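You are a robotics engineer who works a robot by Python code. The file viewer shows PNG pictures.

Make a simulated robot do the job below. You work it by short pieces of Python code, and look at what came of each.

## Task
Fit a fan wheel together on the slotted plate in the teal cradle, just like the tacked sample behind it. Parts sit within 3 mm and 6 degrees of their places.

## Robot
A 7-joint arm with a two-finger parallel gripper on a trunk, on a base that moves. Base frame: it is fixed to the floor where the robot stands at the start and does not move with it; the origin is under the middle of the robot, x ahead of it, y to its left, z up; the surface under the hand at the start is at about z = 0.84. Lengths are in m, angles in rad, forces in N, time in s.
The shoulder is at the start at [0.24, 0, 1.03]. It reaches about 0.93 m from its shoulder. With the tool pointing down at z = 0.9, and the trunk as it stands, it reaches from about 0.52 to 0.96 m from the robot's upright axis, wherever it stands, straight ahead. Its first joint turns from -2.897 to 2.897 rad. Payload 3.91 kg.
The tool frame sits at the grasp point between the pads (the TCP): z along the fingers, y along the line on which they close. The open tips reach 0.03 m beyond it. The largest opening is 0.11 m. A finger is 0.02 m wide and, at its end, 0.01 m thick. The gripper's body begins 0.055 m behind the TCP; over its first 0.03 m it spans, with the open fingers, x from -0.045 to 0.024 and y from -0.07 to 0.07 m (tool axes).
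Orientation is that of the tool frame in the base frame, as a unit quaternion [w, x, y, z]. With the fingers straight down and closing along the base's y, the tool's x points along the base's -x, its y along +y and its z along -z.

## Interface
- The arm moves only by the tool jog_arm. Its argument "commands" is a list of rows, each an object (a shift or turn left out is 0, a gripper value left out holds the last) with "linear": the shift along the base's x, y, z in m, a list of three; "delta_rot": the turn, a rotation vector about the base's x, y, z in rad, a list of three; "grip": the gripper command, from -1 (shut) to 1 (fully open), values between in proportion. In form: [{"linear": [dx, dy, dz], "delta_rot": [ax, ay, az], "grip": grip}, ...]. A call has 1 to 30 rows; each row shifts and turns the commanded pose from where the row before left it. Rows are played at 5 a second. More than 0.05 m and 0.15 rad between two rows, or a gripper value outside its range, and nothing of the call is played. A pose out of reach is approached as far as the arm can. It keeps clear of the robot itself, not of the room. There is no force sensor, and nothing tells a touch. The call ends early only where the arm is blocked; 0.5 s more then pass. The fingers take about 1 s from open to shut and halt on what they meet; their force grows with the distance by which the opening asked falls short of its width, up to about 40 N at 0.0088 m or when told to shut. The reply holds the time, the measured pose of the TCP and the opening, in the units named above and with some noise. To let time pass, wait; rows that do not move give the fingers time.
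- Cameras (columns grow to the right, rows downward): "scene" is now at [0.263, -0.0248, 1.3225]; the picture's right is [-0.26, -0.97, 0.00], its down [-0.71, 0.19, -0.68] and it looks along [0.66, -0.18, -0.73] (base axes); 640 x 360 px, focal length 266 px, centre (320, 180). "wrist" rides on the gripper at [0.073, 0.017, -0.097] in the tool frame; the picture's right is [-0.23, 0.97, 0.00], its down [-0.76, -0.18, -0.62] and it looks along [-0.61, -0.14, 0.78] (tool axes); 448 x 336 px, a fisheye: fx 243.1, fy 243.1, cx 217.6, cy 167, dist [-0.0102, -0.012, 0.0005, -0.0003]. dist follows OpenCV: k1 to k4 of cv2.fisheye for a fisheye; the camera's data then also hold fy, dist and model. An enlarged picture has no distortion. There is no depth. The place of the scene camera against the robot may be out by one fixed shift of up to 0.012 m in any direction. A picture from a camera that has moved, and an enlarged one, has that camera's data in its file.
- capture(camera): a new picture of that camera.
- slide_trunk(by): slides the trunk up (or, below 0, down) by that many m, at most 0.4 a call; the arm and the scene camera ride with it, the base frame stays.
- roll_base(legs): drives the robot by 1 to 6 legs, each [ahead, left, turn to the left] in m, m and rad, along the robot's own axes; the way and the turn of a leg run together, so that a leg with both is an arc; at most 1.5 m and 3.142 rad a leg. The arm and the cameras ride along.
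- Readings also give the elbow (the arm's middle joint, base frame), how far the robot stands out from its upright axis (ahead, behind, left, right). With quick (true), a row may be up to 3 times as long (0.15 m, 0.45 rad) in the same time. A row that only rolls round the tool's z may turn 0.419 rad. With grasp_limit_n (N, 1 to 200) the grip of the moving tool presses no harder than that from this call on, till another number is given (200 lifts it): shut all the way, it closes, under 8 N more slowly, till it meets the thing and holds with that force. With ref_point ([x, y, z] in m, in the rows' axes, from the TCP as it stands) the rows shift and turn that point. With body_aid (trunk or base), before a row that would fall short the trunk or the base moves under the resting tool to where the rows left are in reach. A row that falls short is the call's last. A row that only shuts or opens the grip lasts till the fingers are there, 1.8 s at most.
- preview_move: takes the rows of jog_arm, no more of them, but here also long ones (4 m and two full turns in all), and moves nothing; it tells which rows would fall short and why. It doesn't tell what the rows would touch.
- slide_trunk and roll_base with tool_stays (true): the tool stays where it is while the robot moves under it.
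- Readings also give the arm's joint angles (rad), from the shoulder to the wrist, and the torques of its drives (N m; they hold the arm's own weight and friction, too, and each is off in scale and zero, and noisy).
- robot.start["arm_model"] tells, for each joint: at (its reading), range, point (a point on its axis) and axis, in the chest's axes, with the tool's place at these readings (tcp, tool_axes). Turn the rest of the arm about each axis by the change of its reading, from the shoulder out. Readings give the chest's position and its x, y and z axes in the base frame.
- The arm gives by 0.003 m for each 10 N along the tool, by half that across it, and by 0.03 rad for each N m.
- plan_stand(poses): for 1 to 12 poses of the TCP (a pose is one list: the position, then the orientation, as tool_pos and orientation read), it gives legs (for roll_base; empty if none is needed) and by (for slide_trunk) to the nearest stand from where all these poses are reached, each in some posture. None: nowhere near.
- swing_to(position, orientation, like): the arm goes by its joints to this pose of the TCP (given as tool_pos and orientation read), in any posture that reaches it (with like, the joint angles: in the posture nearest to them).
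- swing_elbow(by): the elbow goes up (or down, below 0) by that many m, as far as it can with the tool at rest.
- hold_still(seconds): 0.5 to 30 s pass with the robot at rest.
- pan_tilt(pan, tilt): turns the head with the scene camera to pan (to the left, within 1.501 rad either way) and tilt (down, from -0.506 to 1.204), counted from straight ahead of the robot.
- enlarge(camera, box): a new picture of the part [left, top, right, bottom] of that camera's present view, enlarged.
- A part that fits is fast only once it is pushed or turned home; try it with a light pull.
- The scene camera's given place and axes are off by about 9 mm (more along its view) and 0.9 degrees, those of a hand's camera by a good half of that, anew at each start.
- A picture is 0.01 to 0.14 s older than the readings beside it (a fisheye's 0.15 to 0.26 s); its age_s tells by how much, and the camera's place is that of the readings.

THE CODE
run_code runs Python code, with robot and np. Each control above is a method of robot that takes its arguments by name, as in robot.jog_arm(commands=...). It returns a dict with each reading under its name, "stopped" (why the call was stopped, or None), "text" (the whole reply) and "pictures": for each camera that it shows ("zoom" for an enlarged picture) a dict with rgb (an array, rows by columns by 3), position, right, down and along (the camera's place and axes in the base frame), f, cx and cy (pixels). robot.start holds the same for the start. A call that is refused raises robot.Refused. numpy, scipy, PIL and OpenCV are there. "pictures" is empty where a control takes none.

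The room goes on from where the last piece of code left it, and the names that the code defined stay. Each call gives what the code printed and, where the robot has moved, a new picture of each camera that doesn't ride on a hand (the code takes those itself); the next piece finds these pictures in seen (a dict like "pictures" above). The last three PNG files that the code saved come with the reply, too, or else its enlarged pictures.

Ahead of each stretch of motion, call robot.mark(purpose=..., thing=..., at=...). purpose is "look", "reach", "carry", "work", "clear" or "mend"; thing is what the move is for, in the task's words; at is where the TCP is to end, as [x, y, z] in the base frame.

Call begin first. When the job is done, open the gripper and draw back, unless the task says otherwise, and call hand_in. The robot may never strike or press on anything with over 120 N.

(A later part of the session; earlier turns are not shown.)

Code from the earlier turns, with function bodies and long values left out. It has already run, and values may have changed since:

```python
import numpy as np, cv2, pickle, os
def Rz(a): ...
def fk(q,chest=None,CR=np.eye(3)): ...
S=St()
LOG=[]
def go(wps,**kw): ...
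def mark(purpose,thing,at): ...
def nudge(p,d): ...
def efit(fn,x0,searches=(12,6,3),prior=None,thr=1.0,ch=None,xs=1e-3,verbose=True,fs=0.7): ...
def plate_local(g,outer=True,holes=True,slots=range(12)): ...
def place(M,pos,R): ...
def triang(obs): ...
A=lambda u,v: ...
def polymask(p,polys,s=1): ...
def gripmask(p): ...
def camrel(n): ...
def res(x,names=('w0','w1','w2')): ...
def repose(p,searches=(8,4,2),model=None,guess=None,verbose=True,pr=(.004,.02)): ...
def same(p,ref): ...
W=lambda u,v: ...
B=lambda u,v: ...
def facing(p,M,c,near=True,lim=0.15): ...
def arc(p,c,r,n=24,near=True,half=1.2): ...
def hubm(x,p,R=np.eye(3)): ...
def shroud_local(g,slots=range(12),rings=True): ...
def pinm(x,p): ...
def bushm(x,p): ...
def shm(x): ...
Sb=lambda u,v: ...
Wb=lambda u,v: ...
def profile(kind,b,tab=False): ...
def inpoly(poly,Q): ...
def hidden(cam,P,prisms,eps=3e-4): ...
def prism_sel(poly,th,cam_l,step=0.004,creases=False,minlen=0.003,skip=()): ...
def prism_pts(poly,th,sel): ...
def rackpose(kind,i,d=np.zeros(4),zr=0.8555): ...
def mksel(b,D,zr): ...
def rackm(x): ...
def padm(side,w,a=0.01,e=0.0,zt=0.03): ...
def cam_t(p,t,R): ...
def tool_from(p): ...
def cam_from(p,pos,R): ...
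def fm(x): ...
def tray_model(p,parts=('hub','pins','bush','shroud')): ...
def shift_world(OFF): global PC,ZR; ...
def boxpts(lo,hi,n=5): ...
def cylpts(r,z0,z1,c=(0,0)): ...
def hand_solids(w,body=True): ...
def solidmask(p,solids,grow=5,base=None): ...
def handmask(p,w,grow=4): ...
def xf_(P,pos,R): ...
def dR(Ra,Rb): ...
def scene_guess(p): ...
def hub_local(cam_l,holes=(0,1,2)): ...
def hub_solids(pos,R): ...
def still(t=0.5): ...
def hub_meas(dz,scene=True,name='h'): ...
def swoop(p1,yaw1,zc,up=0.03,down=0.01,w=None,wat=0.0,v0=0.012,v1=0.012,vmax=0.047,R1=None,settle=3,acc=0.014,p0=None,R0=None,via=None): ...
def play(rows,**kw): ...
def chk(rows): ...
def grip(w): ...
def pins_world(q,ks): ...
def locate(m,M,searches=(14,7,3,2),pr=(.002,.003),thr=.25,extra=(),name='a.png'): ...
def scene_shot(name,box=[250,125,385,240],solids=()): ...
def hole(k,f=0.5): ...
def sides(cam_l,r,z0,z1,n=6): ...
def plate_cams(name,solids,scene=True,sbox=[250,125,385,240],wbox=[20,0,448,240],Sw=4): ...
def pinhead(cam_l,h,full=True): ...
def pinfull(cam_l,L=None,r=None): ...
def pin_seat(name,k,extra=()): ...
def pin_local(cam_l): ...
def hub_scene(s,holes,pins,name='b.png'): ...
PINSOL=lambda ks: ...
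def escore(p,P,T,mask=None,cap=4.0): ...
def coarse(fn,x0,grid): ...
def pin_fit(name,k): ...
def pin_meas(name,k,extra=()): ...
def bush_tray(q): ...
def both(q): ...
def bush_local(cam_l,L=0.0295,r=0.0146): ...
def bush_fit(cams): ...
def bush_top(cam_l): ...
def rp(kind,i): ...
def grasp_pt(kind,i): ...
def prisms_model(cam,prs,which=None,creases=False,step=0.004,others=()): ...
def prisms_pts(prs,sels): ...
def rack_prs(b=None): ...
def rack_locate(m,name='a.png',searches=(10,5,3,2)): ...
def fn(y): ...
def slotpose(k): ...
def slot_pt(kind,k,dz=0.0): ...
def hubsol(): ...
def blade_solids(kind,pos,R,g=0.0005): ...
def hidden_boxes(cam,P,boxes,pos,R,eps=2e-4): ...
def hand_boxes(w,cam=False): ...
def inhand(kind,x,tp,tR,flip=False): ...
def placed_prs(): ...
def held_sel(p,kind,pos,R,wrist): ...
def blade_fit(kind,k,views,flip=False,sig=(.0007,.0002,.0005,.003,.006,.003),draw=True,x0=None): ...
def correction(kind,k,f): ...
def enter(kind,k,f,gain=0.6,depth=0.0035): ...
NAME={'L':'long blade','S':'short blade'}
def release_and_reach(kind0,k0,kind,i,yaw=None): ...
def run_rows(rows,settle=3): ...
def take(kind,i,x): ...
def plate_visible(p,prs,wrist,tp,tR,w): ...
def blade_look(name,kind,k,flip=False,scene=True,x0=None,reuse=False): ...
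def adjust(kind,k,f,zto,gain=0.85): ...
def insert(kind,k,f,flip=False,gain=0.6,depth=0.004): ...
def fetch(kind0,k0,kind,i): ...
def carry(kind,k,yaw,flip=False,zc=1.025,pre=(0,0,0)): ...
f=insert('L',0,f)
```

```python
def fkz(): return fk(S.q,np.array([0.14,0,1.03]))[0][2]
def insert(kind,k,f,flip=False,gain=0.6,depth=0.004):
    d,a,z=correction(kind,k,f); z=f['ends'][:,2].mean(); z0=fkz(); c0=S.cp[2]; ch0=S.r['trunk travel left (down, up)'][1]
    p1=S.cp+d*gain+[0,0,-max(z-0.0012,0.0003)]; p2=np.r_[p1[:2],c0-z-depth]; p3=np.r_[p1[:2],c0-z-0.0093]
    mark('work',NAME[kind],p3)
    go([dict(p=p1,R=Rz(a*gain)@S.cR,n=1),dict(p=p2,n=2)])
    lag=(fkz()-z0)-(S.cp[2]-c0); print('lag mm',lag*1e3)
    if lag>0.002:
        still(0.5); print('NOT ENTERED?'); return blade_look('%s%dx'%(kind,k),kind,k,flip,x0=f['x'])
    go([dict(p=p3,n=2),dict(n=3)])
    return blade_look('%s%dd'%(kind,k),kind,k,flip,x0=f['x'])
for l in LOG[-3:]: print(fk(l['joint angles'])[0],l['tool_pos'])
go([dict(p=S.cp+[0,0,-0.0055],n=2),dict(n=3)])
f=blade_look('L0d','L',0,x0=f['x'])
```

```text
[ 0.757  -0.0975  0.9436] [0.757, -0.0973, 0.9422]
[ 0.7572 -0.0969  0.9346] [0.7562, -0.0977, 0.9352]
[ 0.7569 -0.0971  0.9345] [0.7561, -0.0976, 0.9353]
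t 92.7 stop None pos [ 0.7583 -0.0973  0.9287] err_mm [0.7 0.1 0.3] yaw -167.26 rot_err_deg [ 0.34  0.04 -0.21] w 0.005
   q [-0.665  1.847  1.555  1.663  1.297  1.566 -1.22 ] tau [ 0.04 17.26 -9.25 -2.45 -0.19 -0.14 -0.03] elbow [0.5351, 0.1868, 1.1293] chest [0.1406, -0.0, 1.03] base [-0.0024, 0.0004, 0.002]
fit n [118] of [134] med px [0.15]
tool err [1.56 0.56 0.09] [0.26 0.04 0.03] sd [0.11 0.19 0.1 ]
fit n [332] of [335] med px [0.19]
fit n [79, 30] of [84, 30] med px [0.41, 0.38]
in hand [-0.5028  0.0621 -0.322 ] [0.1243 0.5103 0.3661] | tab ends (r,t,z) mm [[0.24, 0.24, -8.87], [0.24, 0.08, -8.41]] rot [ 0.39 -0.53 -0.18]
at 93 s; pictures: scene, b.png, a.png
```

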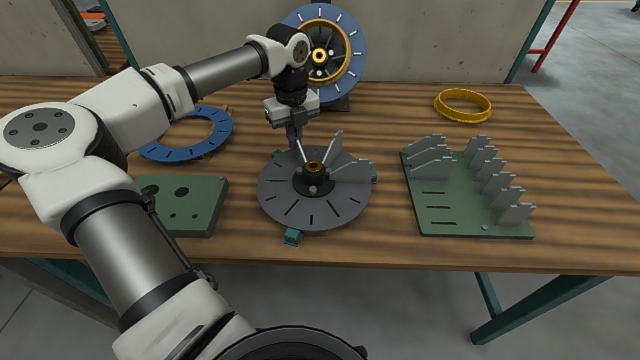

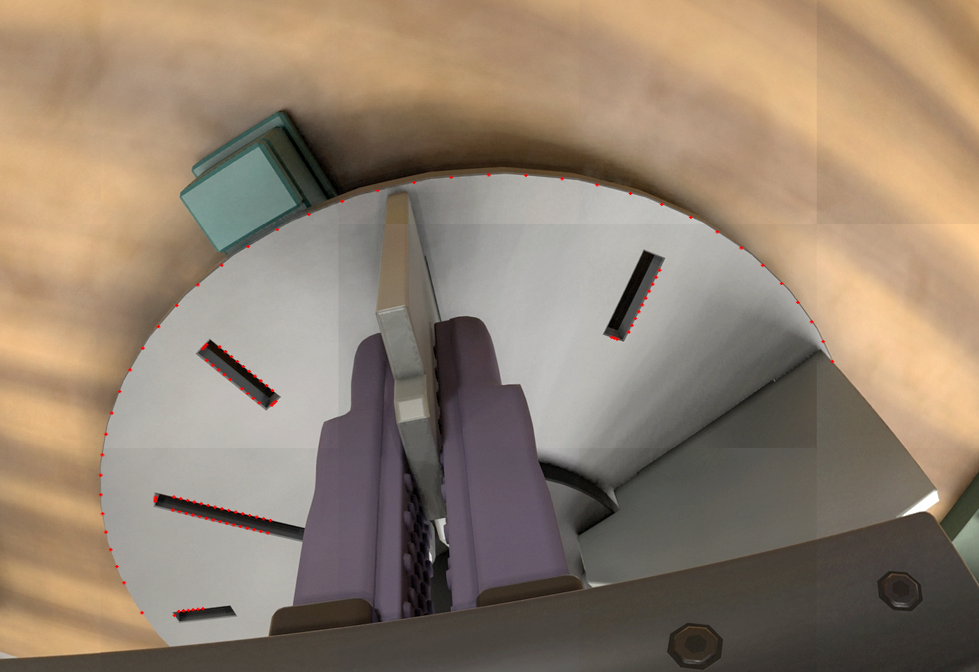

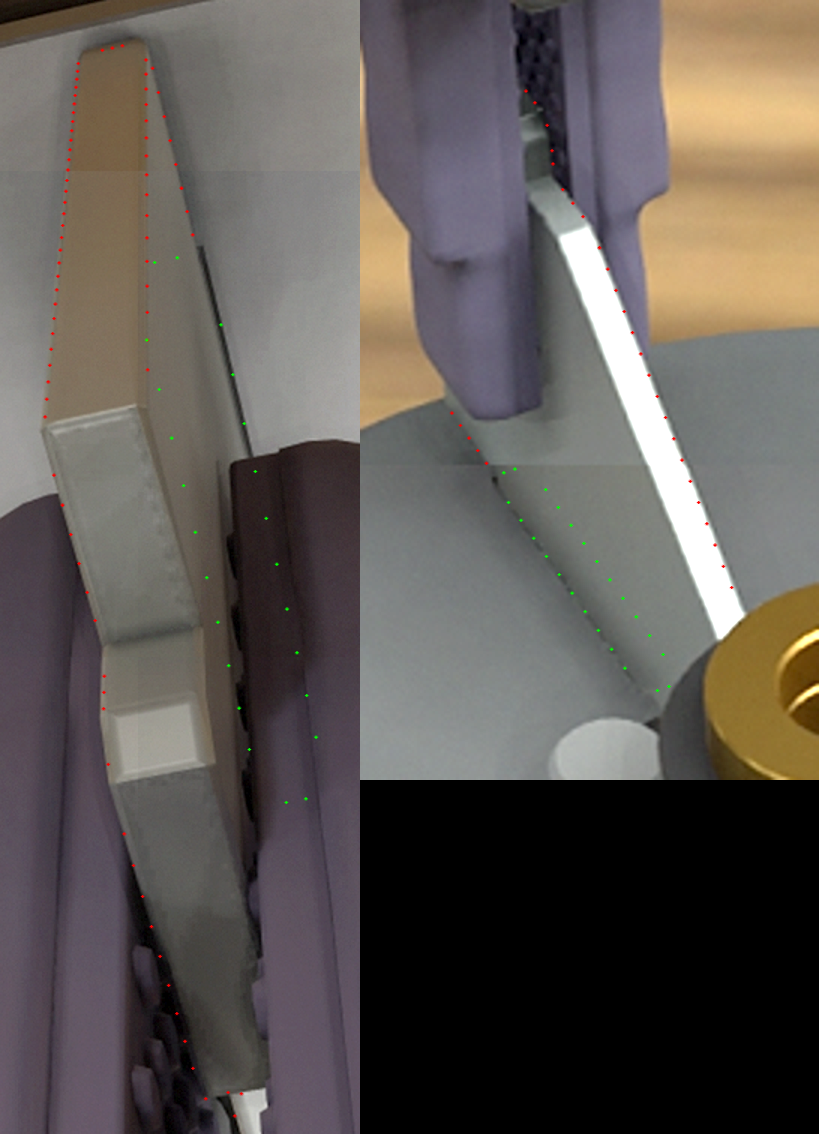

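```python
def fetch(kind0,k0,kind,i,yaw=None):
    x=release_and_reach(kind0,k0,kind,i,yaw)
    assert np.abs(x[:3]).max()<0.003 and len(efit.rr[0])>30 and np.median(np.abs(efit.rr[0]))<0.7
    take(kind,i,x); assert 0.003<S.w<0.0065
ok=[chk(swoop(grasp_pt('L',i)+[0,0,0.052],252.8,0.995,up=0.052,down=0.006,settle=0)+[{'linear':[0,0,-0.026]}]*2) for i in (5,4)]
if all(ok):
    x=release_and_reach('L',0,'L',5,252.8)
```

```text
13 rows: every row is in reach
13 rows: every row is in reach
t 93.5 stop None pos [ 0.7574 -0.0983  0.9281] err_mm [-0.2 -0.9 -0.3] yaw -166.79 rot_err_deg [0.23 0.03 0.26] w 0.0179
   q [-0.665  1.847  1.559  1.663  1.297  1.564 -1.229] tau [-0.32 17.19 -8.96 -2.31 -0.04 -0.21 -0.06] elbow [0.5345, 0.1864, 1.1262] chest [0.1405, -0.0, 1.03] base [-0.0024, 0.0004, 0.002]
11 rows: every row is in reach
t 96.4 stop None pos [ 0.6868 -0.4303  0.9655] err_mm [ 0.1 -1.3  0.2] yaw -107.25 rot_err_deg [ 0.34  0.11 -0.05] w 0.0179
   q [ 0.164  1.92   1.695  1.187  1.201  1.599 -2.601] tau [-0.39 20.4  -7.7  -3.01 -0.16 -0.13  0.02] elbow [0.5664, -0.089, 1.1514] chest [0.1402, 0.001, 1.0318] base [-0.0024, 0.0004, 0.002]
fit n [207] of [439] med px [0.45]
tool err mm [-0.0557 -1.7317  1.0998] deg [ 0.2647 -0.0444 -0.0992]
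at 96 s; pictures: scene, b.png
```

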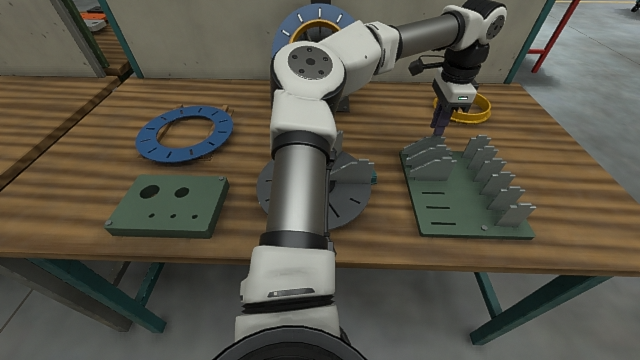

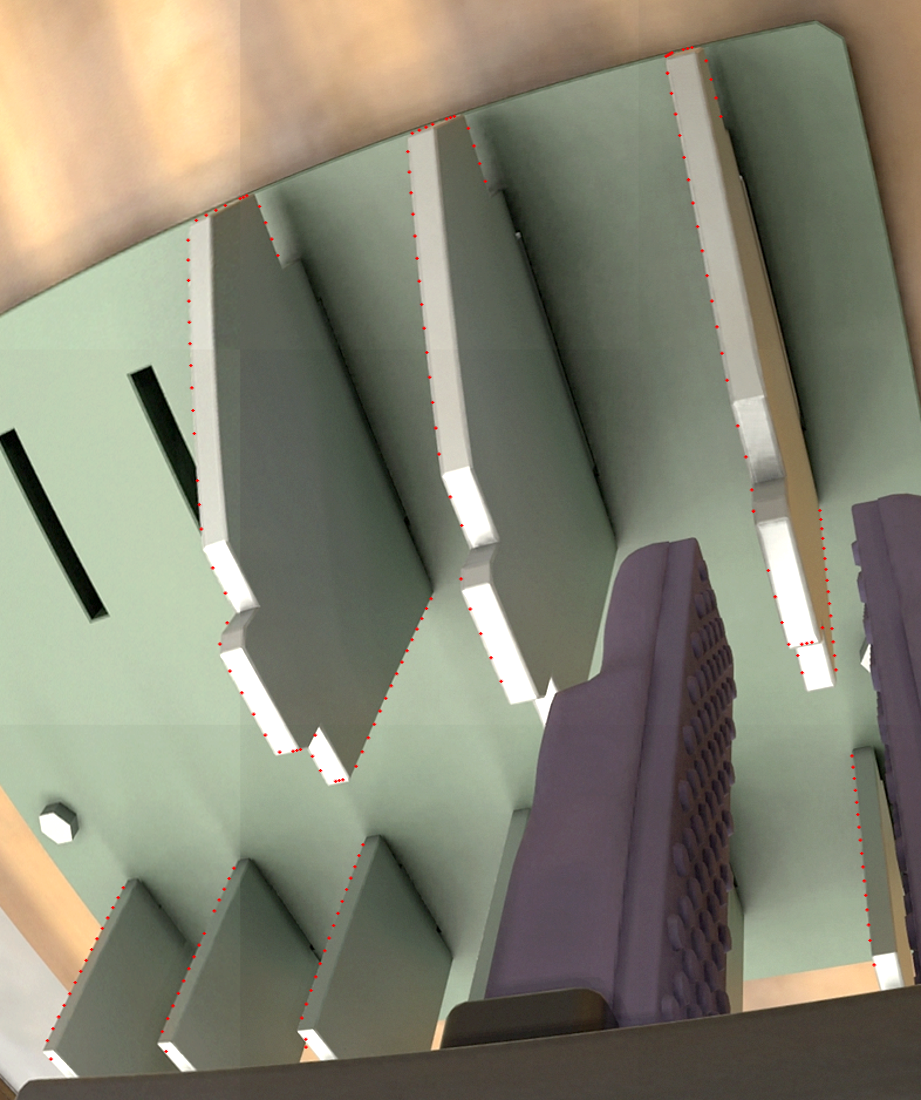

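```python
take('L',5,x); assert 0.003<S.w<0.0065
f=carry('L',4,132.8,flip=True,pre=(0.3,0.6,-0.3))
```

```text
t 97.9 stop None pos [ 0.6863 -0.4283  0.9124] err_mm [ 0.1 -0.7  0.2] yaw -107.25 rot_err_deg [-0.11  0.34 -0.05] w 0.0049
   q [ 0.14   1.857  1.733  1.253  1.243  1.51  -2.627] tau [-0.19 20.01 -8.19 -2.6  -0.2  -0.21 -0.01] elbow [0.5801, -0.0803, 1.1277] chest [0.1402, 0.001, 1.0319] base [-0.0024, 0.0004, 0.002]
22 rows: every row is in reach
t 103.0 stop None pos [ 0.5919 -0.0463  0.9422] err_mm [-1.4 -0.4 -1. ] yaw 132.82 rot_err_deg [ 0.06 -0.15 -0.03] w 0.0049
   q [-1.023  1.726  1.286  2.253  1.272  1.688 -0.447] tau [ 0.29 12.82 -8.58 -3.1  -0.21 -0.11 -0.01] elbow [0.4557, 0.2809, 1.0953] chest [0.1408, 0.0001, 1.0294] base [-0.0024, 0.0004, 0.002]
fit n [143] of [323] med px [0.36]
tool err [-0.1  -0.02 -0.89] [-0.03  0.14  0.14] sd [0.12 0.13 0.08]
fit n [190] of [191] med px [0.2]
fit n [78, 61] of [110, 61] med px [0.22, 0.14]
in hand [-1.7039  0.0506 -0.7723] [0.0772 0.325  0.162 ] | tab ends (r,t,z) mm [[1.22, 0.81, 5.85], [1.22, 0.83, 5.63]] rot [0.05 0.25 0.03]
at 103 s; pictures: scene, b.png, a.png
```

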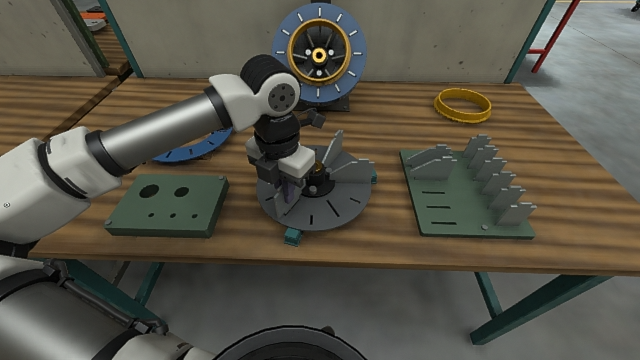

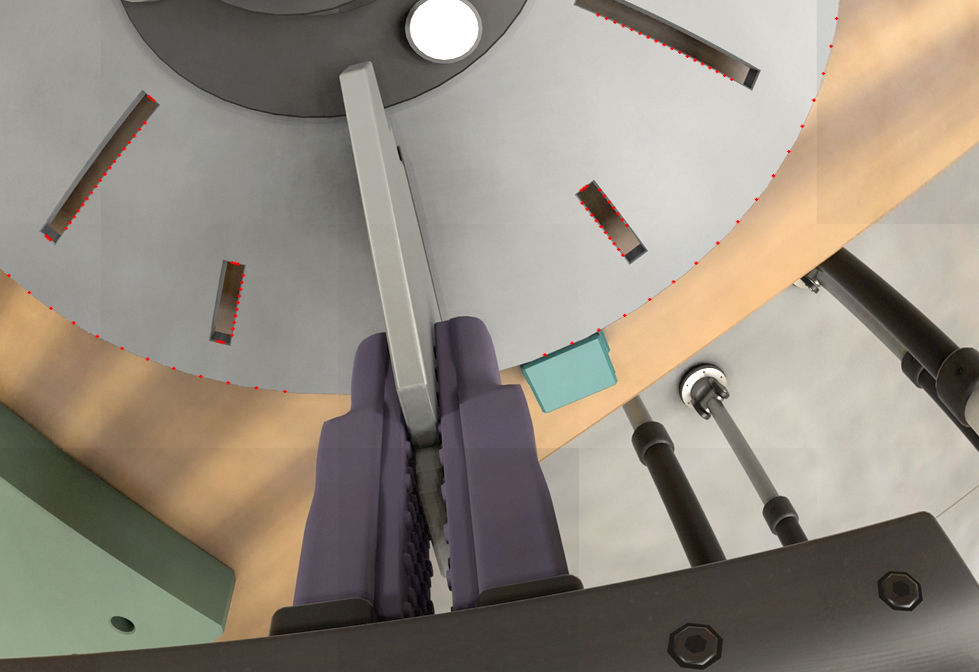

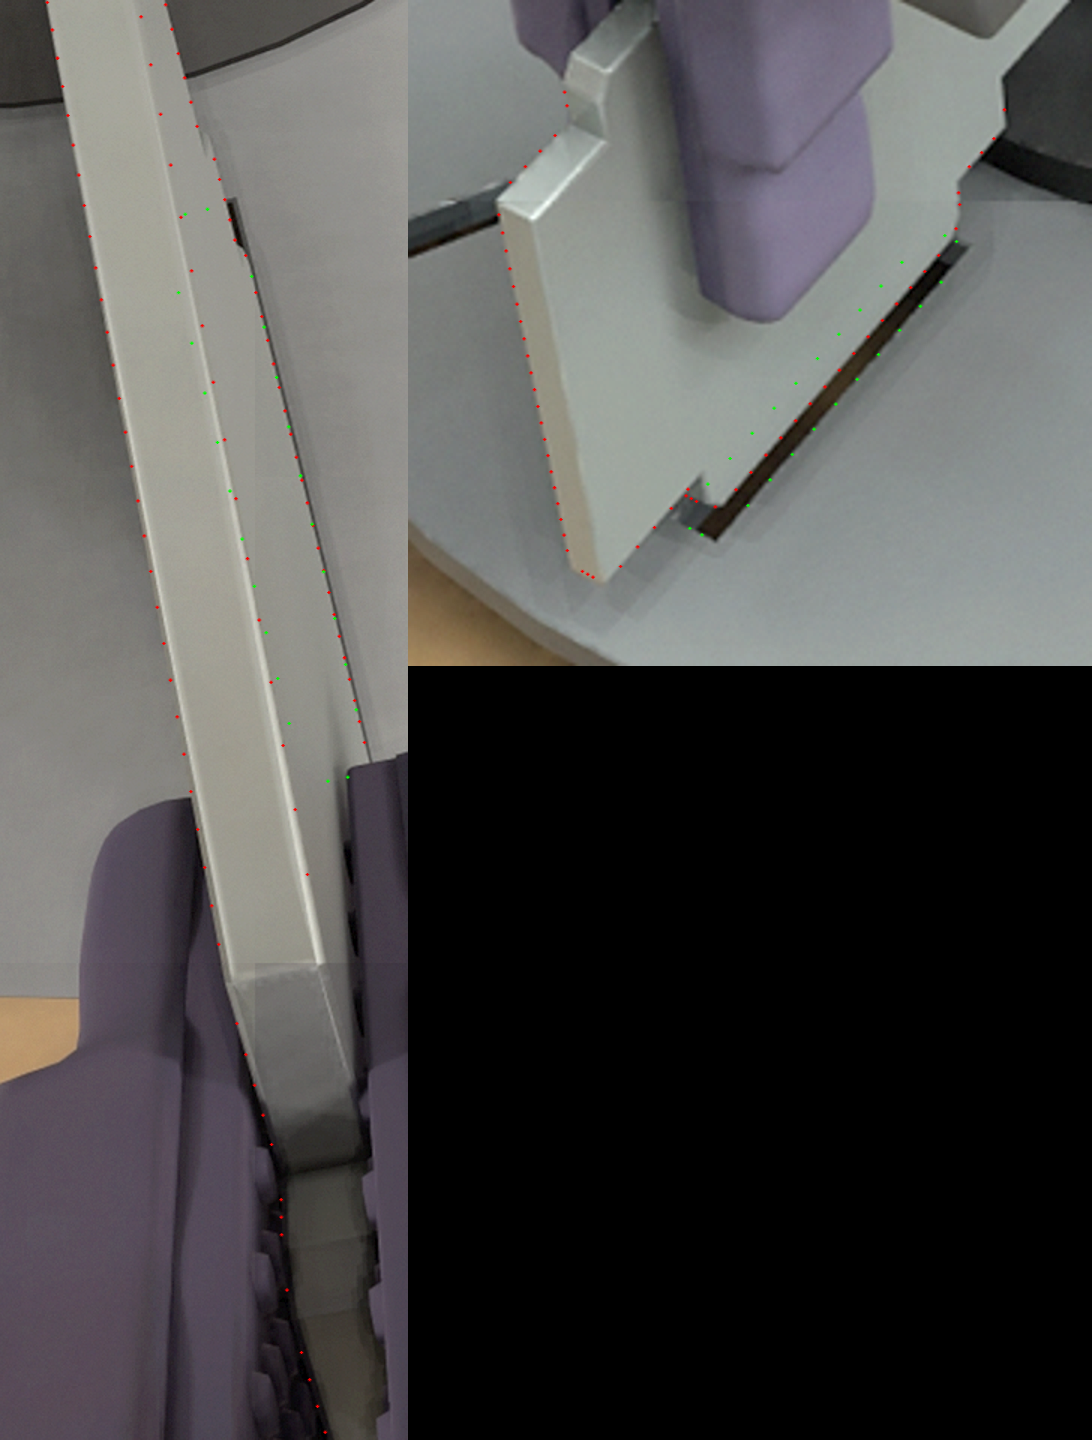

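```python
def good(f): return np.abs(f['ends'][:,1]).max()<0.00038 and abs(f['ends'][0,0])<0.001
def finish(kind,k,f,flip=False):
    if not good(f):
        adjust(kind,k,f,0.002); f=blade_look('%s%db'%(kind,k),kind,k,flip,x0=f['x'])
    if good(f): f=insert(kind,k,f,flip)
    else: print('not lined up yet')
    return f
f=finish('L',4,f,True)
```

```text
t 103.9 stop None pos [ 0.5936 -0.0449  0.9398] err_mm [-0.9  1.3  0.3] yaw 132.82 rot_err_deg [ 0.06 -0.15 -0.01] w 0.0049
   q [-1.019  1.724  1.295  2.25   1.279  1.684 -0.445] tau [-0.08 13.16 -8.56 -2.61 -0.16 -0.14 -0.07] elbow [0.4538, 0.285, 1.0932] chest [0.1408, 0.0001, 1.0294] base [-0.0024, 0.0004, 0.002]
fit n [161] of [340] med px [0.31]
tool err [0.46 0.07 0.26] [-0.11  0.26  0.18] sd [0.1  0.12 0.08]
fit n [191] of [192] med px [0.21]
fit n [79, 61] of [110, 61] med px [0.16, 0.12]
in hand [-1.5301  0.0453 -0.6507] [0.0496 0.1898 0.1353] | tab ends (r,t,z) mm [[-0.13, -0.21, 3.15], [-0.13, -0.14, 3.06]] rot [0.21 0.1  0.07]
t 104.8 stop None pos [ 0.5934 -0.0456  0.9316] err_mm [-1.   0.6 -0.8] yaw 132.82 rot_err_deg [ 0.06 -0.15  0.04] w 0.0049
   q [-1.021  1.716  1.312  2.257  1.295  1.676 -0.447] tau [-0.22 12.94 -8.24 -2.42 -0.06 -0.22 -0.07] elbow [0.4534, 0.2855, 1.0894] chest [0.1408, 0.0001, 1.0294] base [-0.0024, 0.0004, 0.002]
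lag mm -0.19733667470989147
t 105.9 stop None pos [ 0.5932 -0.0467  0.9293] err_mm [-1.2 -0.5  2.2] yaw 132.71 rot_err_deg [ 0.11 -0.05 -0.07] w 0.0049
   q [-1.018  1.712  1.323  2.258  1.304  1.67  -0.449] tau [-0.25 12.29 -7.18 -2.14 -0.2  -0.22 -0.03] elbow [0.4552, 0.2867, 1.0882] chest [0.1406, 0.0001, 1.0295] base [-0.0024, 0.0004, 0.002]
fit n [141] of [322] med px [0.33]
tool err [ 0.4  -0.59  1.18] [0.11 0.21 0.18] sd [0.1  0.11 0.07]
fit n [173] of [174] med px [0.22]
fit n [61, 38] of [88, 38] med px [0.36, 0.14]
in hand [-1.6855  0.0356 -0.62  ] [0.0624 0.1267 0.1295] | tab ends (r,t,z) mm [[-0.11, 0.17, -8.49], [-0.11, 0.2, -8.41]] rot [ 0.02 -0.09  0.03]
at 106 s; pictures: scene, b.png, a.png
```

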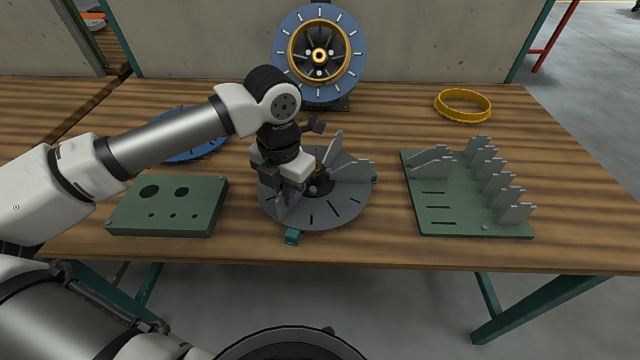

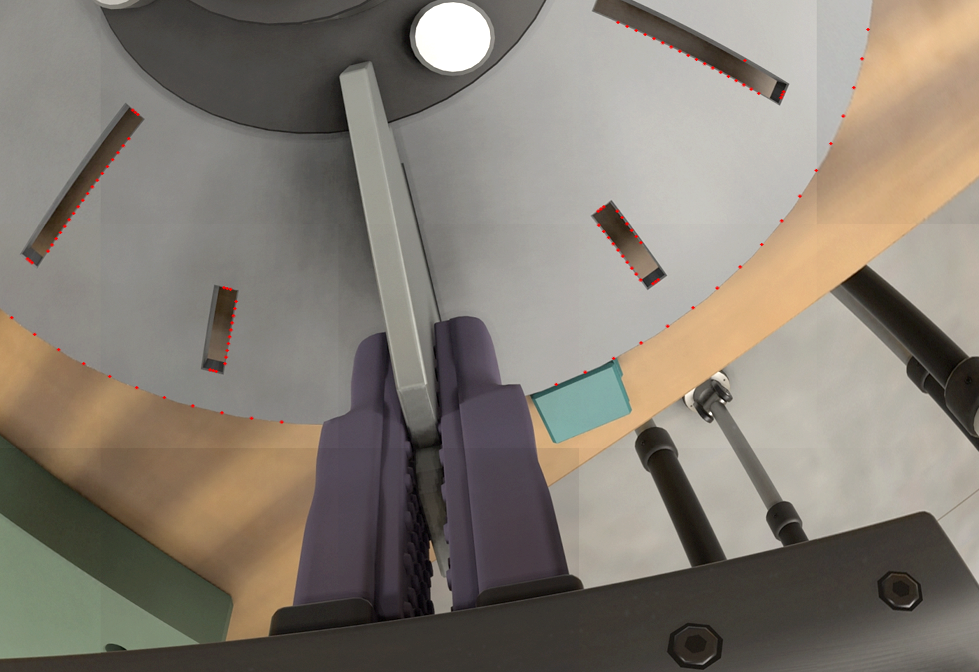

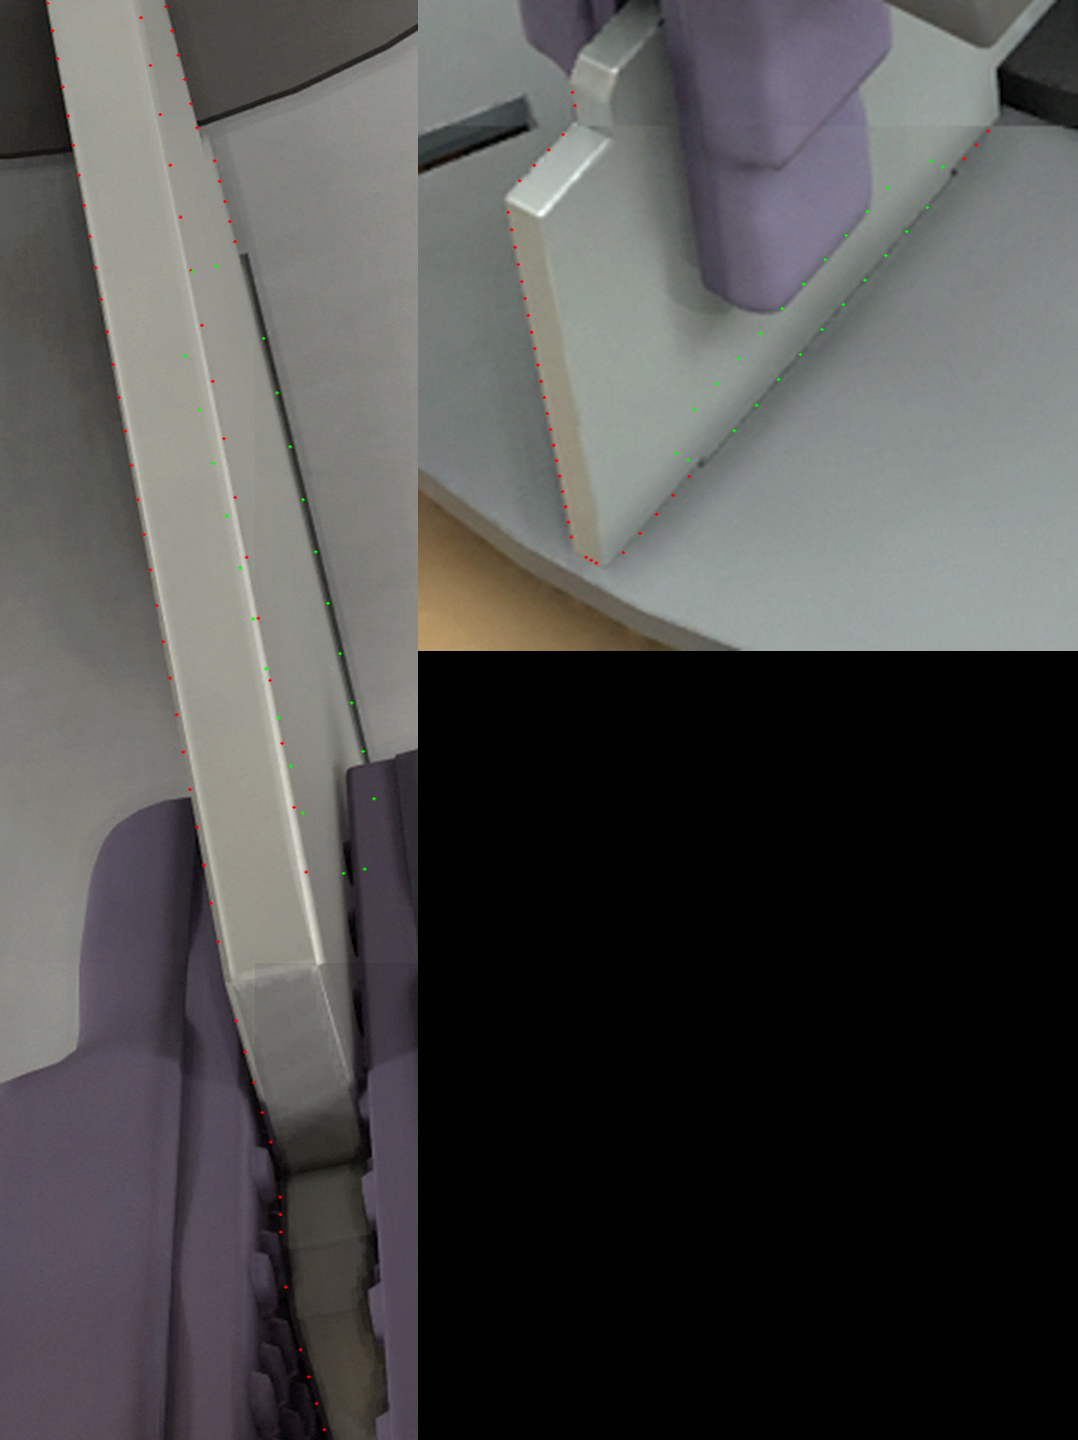

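```python
def fetch(kind0,k0,kind,i,yaw=None):
    x=release_and_reach(kind0,k0,kind,i,yaw)
    assert np.abs(x[:3]).max()<0.003 and len(efit.rr[0])>30 and np.median(np.abs(efit.rr[0]))<0.7
    x=x.copy(); x[:3]=0.5*x[:3]+0.5*np.array([-0.0004,-0.0002,0.0002])
    take(kind,i,x); assert 0.003<S.w<0.0065
fetch('L',4,'L',3)
f=carry('L',6,12.8,pre=(0.0,0.3,-0.3))
```

```text
t 106.7 stop None pos [ 0.594  -0.0465  0.9274] err_mm [-0.4 -0.3  0.3] yaw 132.71 rot_err_deg [ 0.11 -0.05 -0.07] w 0.0177
   q [-1.018  1.712  1.325  2.26   1.306  1.67  -0.449] tau [-0.16 12.04 -7.89 -2.34 -0.12 -0.18 -0.05] elbow [0.4552, 0.2867, 1.0882] chest [0.1407, 0.0001, 1.0294] base [-0.0024, 0.0004, 0.002]
12 rows: every row is in reach
t 109.8 stop None pos [ 0.6047 -0.4049  0.9648] err_mm [-1.4 -0.8 -0.5] yaw 72.59 rot_err_deg [ 0.25  0.04 -0.21] w 0.0177
   q [0.037 1.808 1.452 1.555 1.333 1.693 0.257] tau [-0.34 18.03 -9.17 -1.93 -0.18 -0.14 -0.06] elbow [0.5871, -0.0487, 1.1183] chest [0.1407, 0.0001, 1.0294] base [-0.0024, 0.0004, 0.002]
fit n [115] of [415] med px [0.32]
tool err mm [-0.9243 -1.0408 -1.3177] deg [ 0.096   0.0559 -0.1688]
t 111.7 stop None pos [ 0.6049 -0.405   0.9135] err_mm [-1.3 -1.2 -0.4] yaw 72.59 rot_err_deg [-0.16  0.02 -0.21] w 0.0047
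   q [0.023 1.731 1.501 1.602 1.407 1.632 0.236] tau [ 0.05 17.71 -9.18 -1.84 -0.15 -0.1  -0.05] elbow [0.593, -0.0441, 1.0902] chest [0.1407, 0.0001, 1.0297] base [-0.0024, 0.0004, 0.002]
14 rows: every row is in reach
t 115.2 stop None pos [ 0.5616 -0.142   0.9427] err_mm [-2.4 -0.8 -0.5] yaw 12.74 rot_err_deg [ 0.01 -0.11 -0.11] w 0.0047
   q [-0.75   1.772  1.299  2.257  1.244  1.651  1.372] tau [-0.02 13.38 -8.4  -3.35 -0.21 -0.07 -0.01] elbow [0.5225, 0.2141, 1.11] chest [0.1396, -0.0008, 1.0277] base [-0.0024, 0.0004, 0.002]
fit n [91] of [92] med px [0.15]
tool err [-1.28 -0.43 -0.96] [ 0.14 -0.05  0.09] sd [0.28 0.22 0.11]
fit n [196] of [196] med px [0.14]
fit n [89, 57] of [93, 58] med px [0.2, 0.09]
in hand [-0.1164  0.1974 -1.0045] [ 0.1429 -0.1246  0.2211] | tab ends (r,t,z) mm [[1.05, 0.3, 5.98], [1.05, 0.23, 5.81]] rot [ 0.01  0.2  -0.08]
at 115 s; pictures: scene, b.png, a.png
```

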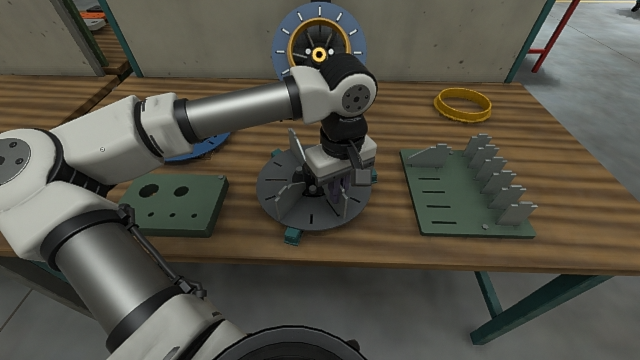

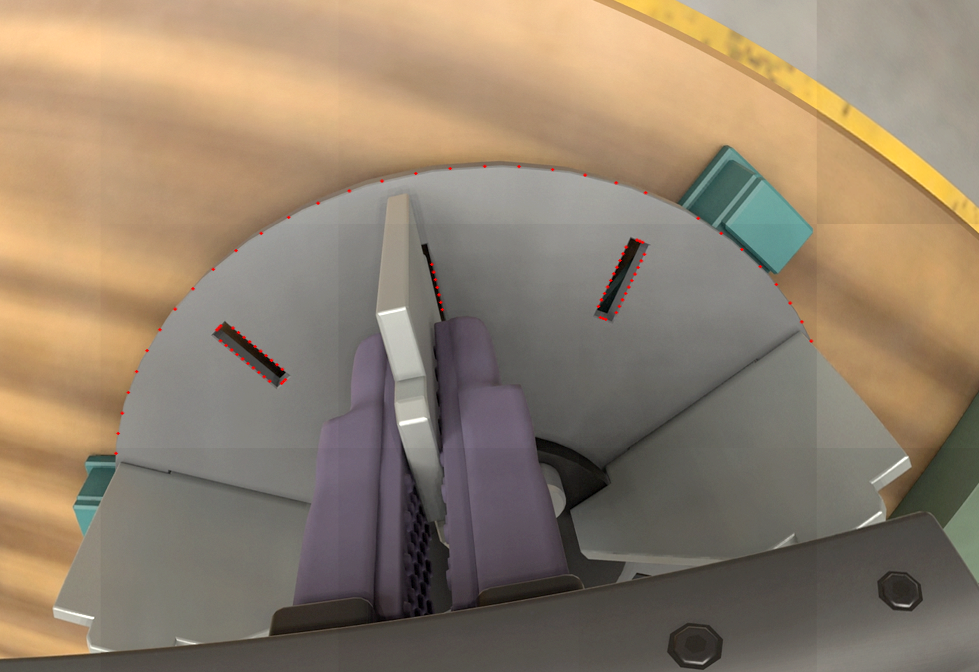

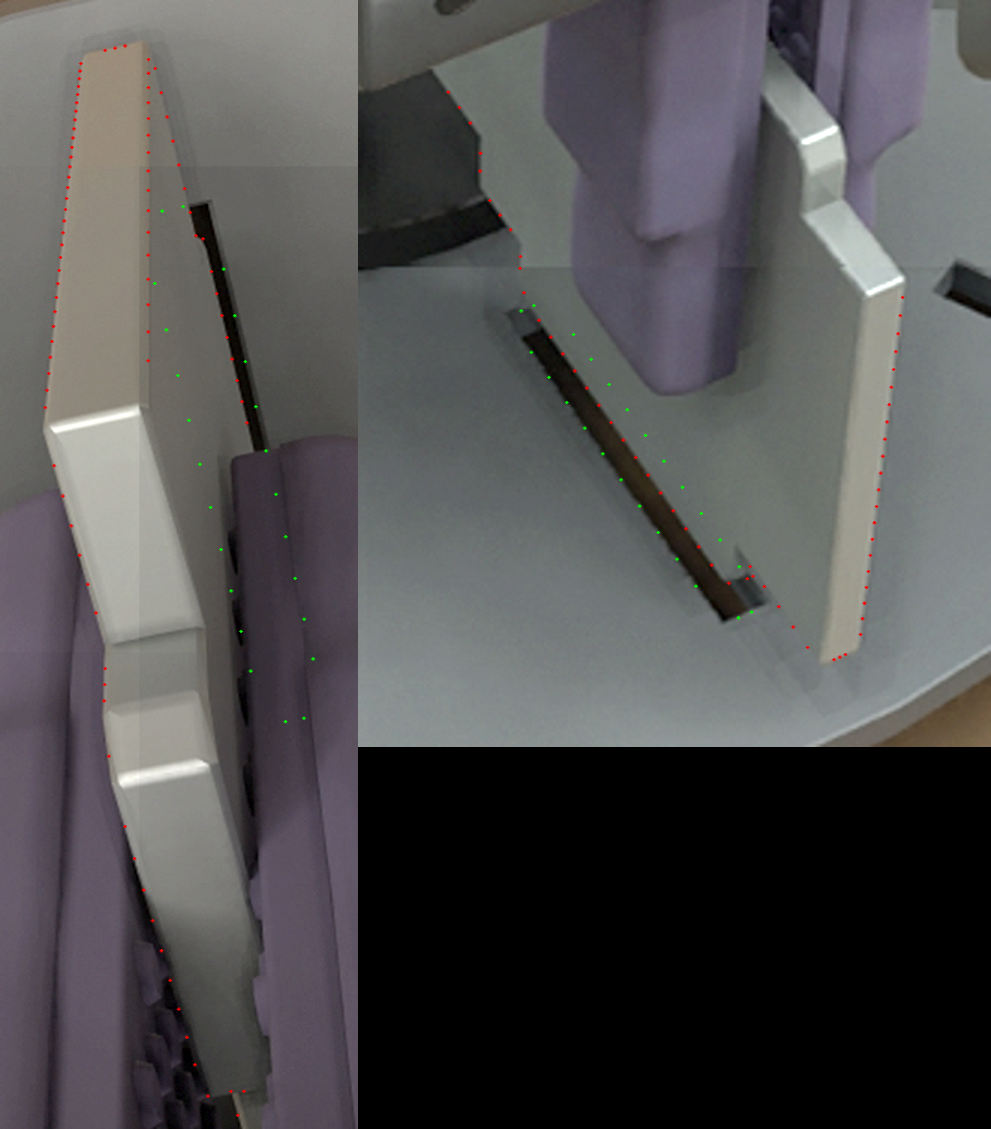

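```python
f=insert('L',6,f,gain=0.7)
```

```text
t 116.2 stop None pos [ 0.5639 -0.1417  0.9318] err_mm [-0.8 -0.9 -1.5] yaw 12.74 rot_err_deg [ 0.13 -0.1  -0.16] w 0.0047
   q [-0.75   1.759  1.323  2.262  1.267  1.641  1.372] tau [-0.2  12.05 -8.54 -2.87  0.06 -0.3  -0.06] elbow [0.5213, 0.2145, 1.102] chest [0.1396, -0.0008, 1.0277] base [-0.0024, 0.0004, 0.002]
lag mm -0.09174191576966084
t 117.3 stop None pos [ 0.5641 -0.1405  0.9291] err_mm [-0.6  0.3  1.1] yaw 12.86 rot_err_deg [ 0.11  0.01 -0.05] w 0.0047
   q [-0.752  1.754  1.332  2.265  1.276  1.635  1.372] tau [ 0.3  12.21 -7.38 -2.59 -0.18 -0.16 -0.02] elbow [0.5232, 0.2166, 1.1029] chest [0.1395, -0.0008, 1.0277] base [-0.0024, 0.0004, 0.002]
fit n [86] of [90] med px [0.15]
tool err [-0.72 -0.45  0.41] [ 0.12 -0.02  0.03] sd [0.22 0.2  0.1 ]
fit n [170] of [171] med px [0.14]
fit n [80, 31] of [84, 33] med px [0.18, 0.08]
in hand [-0.2597  0.1535 -0.8391] [ 0.1559 -0.2822  0.2306] | tab ends (r,t,z) mm [[-0.52, 0.36, -7.92], [-0.52, 0.28, -8.21]] rot [ 0.04  0.33 -0.09]
at 117 s; pictures: scene, b.png, a.png
```

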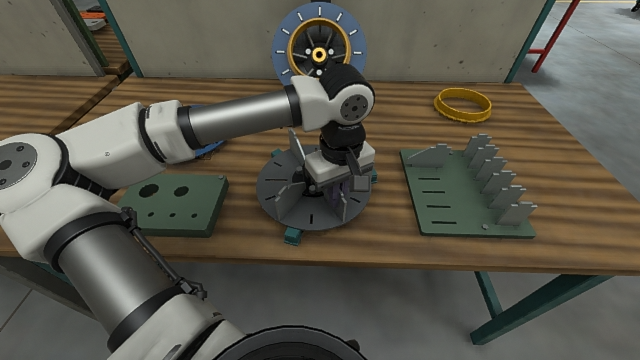

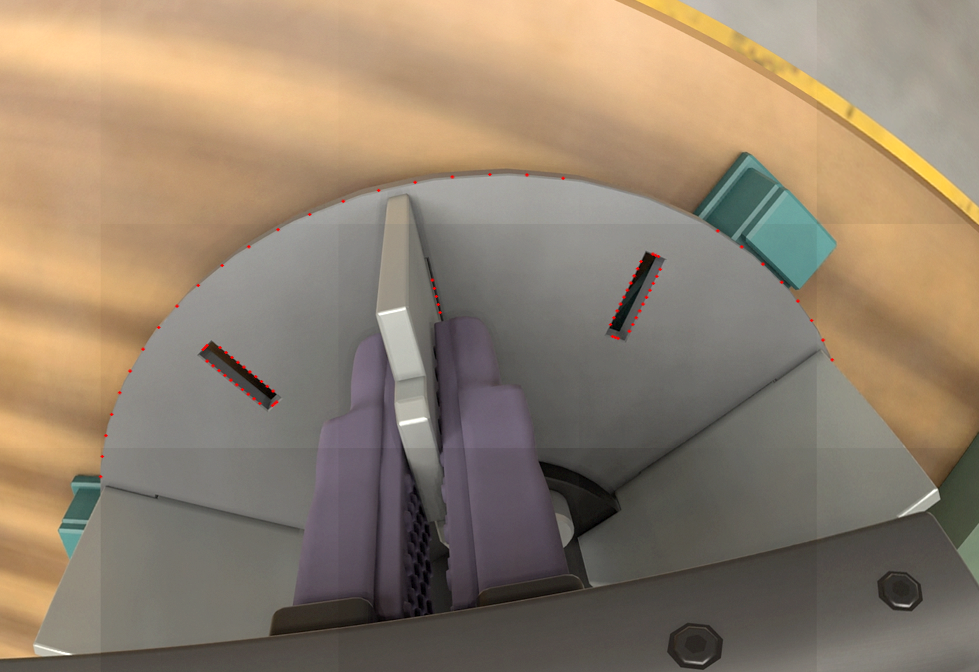

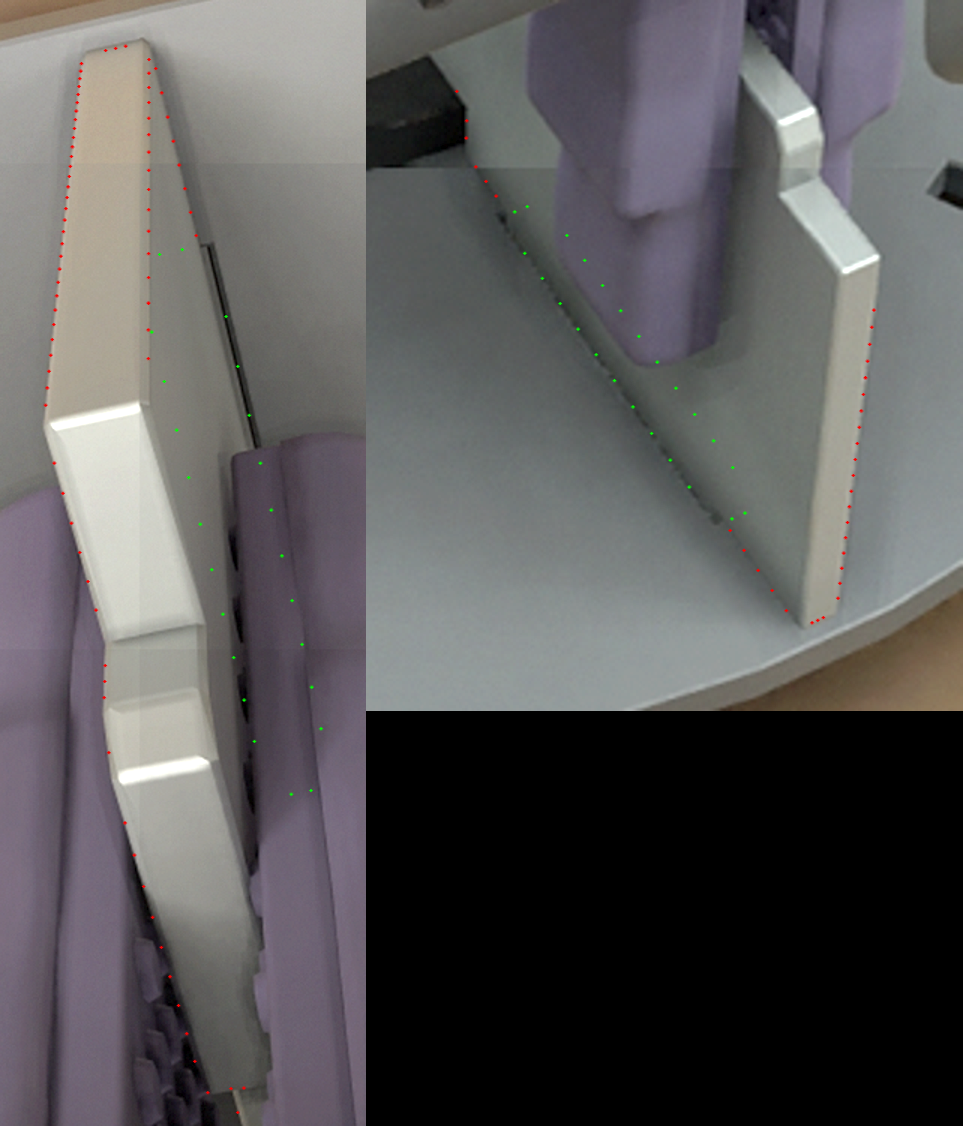

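```python
fetch('L',6,'L',4)
f=carry('L',2,252.8,pre=(0.7,0.6,-0.3))
```

```text
t 118.1 stop None pos [ 0.565  -0.1418  0.9291] err_mm [ 0.3 -1.   1.1] yaw 12.86 rot_err_deg [ 0.11  0.01 -0.05] w 0.0177
   q [-0.752  1.754  1.333  2.267  1.278  1.634  1.372] tau [ 0.19 12.6  -7.93 -2.46 -0.1  -0.13 -0.06] elbow [0.5192, 0.2153, 1.0993] chest [0.1395, -0.0008, 1.0277] base [-0.0024, 0.0004, 0.002]
11 rows: every row is in reach
t 121.0 stop None pos [ 0.6453 -0.4168  0.9654] err_mm [-1.  -0.2  0.1] yaw 72.75 rot_err_deg [-0.23  0.12 -0.05] w 0.0177
   q [0.08  1.901 1.593 1.389 1.241 1.604 0.398] tau [-0.15 19.08 -8.53 -2.67 -0.2  -0.19  0.01] elbow [0.5759, -0.0627, 1.1442] chest [0.1406, 0.0005, 1.0309] base [-0.0024, 0.0004, 0.002]
fit n [68] of [347] med px [0.2]
tool err mm [-0.463  -1.6467  0.051 ] deg [-0.1767  0.1224  0.0993]
t 122.7 stop None pos [ 0.6453 -0.4162  0.9135] err_mm [-1.  -0.3  0.3] yaw 72.75 rot_err_deg [-0.23  0.12 -0.05] w 0.005
   q [0.07  1.836 1.646 1.44  1.295 1.531 0.377] tau [ 0.4  18.69 -8.66 -2.95 -0.2  -0.14  0.  ] elbow [0.583, -0.0574, 1.1215] chest [0.1406, 0.0005, 1.0309] base [-0.0024, 0.0004, 0.002]
29 rows: every row is in reach
t 129.0 stop None pos [ 0.6896 -0.0252  0.9439] err_mm [-0.8 -1.4  0.7] yaw -107.15 rot_err_deg [-0.09 -0.07 -0.  ] w 0.005
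   q [-0.96   1.902  1.478  1.936  1.225  1.536 -2.258] tau [ 0.53 14.94 -8.93 -3.75 -0.1  -0.13 -0.01] elbow [0.4606, 0.2565, 1.15] chest [0.1388, 0.0005, 1.0287] base [-0.0024, 0.0004, 0.002]
t 129.6 stop None pos [ 0.6893 -0.0254  0.9443] err_mm [-1.1 -1.6  1.1] yaw -107.15 rot_err_deg [-0.07  0.09 -0.  ] w 0.005
   q [-0.958  1.902  1.478  1.934  1.227  1.536 -2.258] tau [ 0.07 14.8  -9.37 -3.42 -0.16 -0.1  -0.04] elbow [0.463, 0.2588, 1.1495] chest [0.1389, 0.0005, 1.0287] base [-0.0024, 0.0004, 0.002]
fit n [68] of [85] med px [0.15]
tool err [ 1.36 -0.54 -0.89] [ 0.05  0.1  -0.04] sd [0.29 0.3  0.13]
fit n [208] of [212] med px [0.26]
fit n [88, 84] of [93, 85] med px [0.13, 0.28]
in hand [-0.2432  0.1068 -0.4753] [ 0.092  -0.265   0.2473] | tab ends (r,t,z) mm [[-1.43, -0.68, 5.55], [-1.43, -0.88, 5.33]] rot [ 0.2   0.25 -0.24]
at 130 s; pictures: scene, b.png, a.png
```

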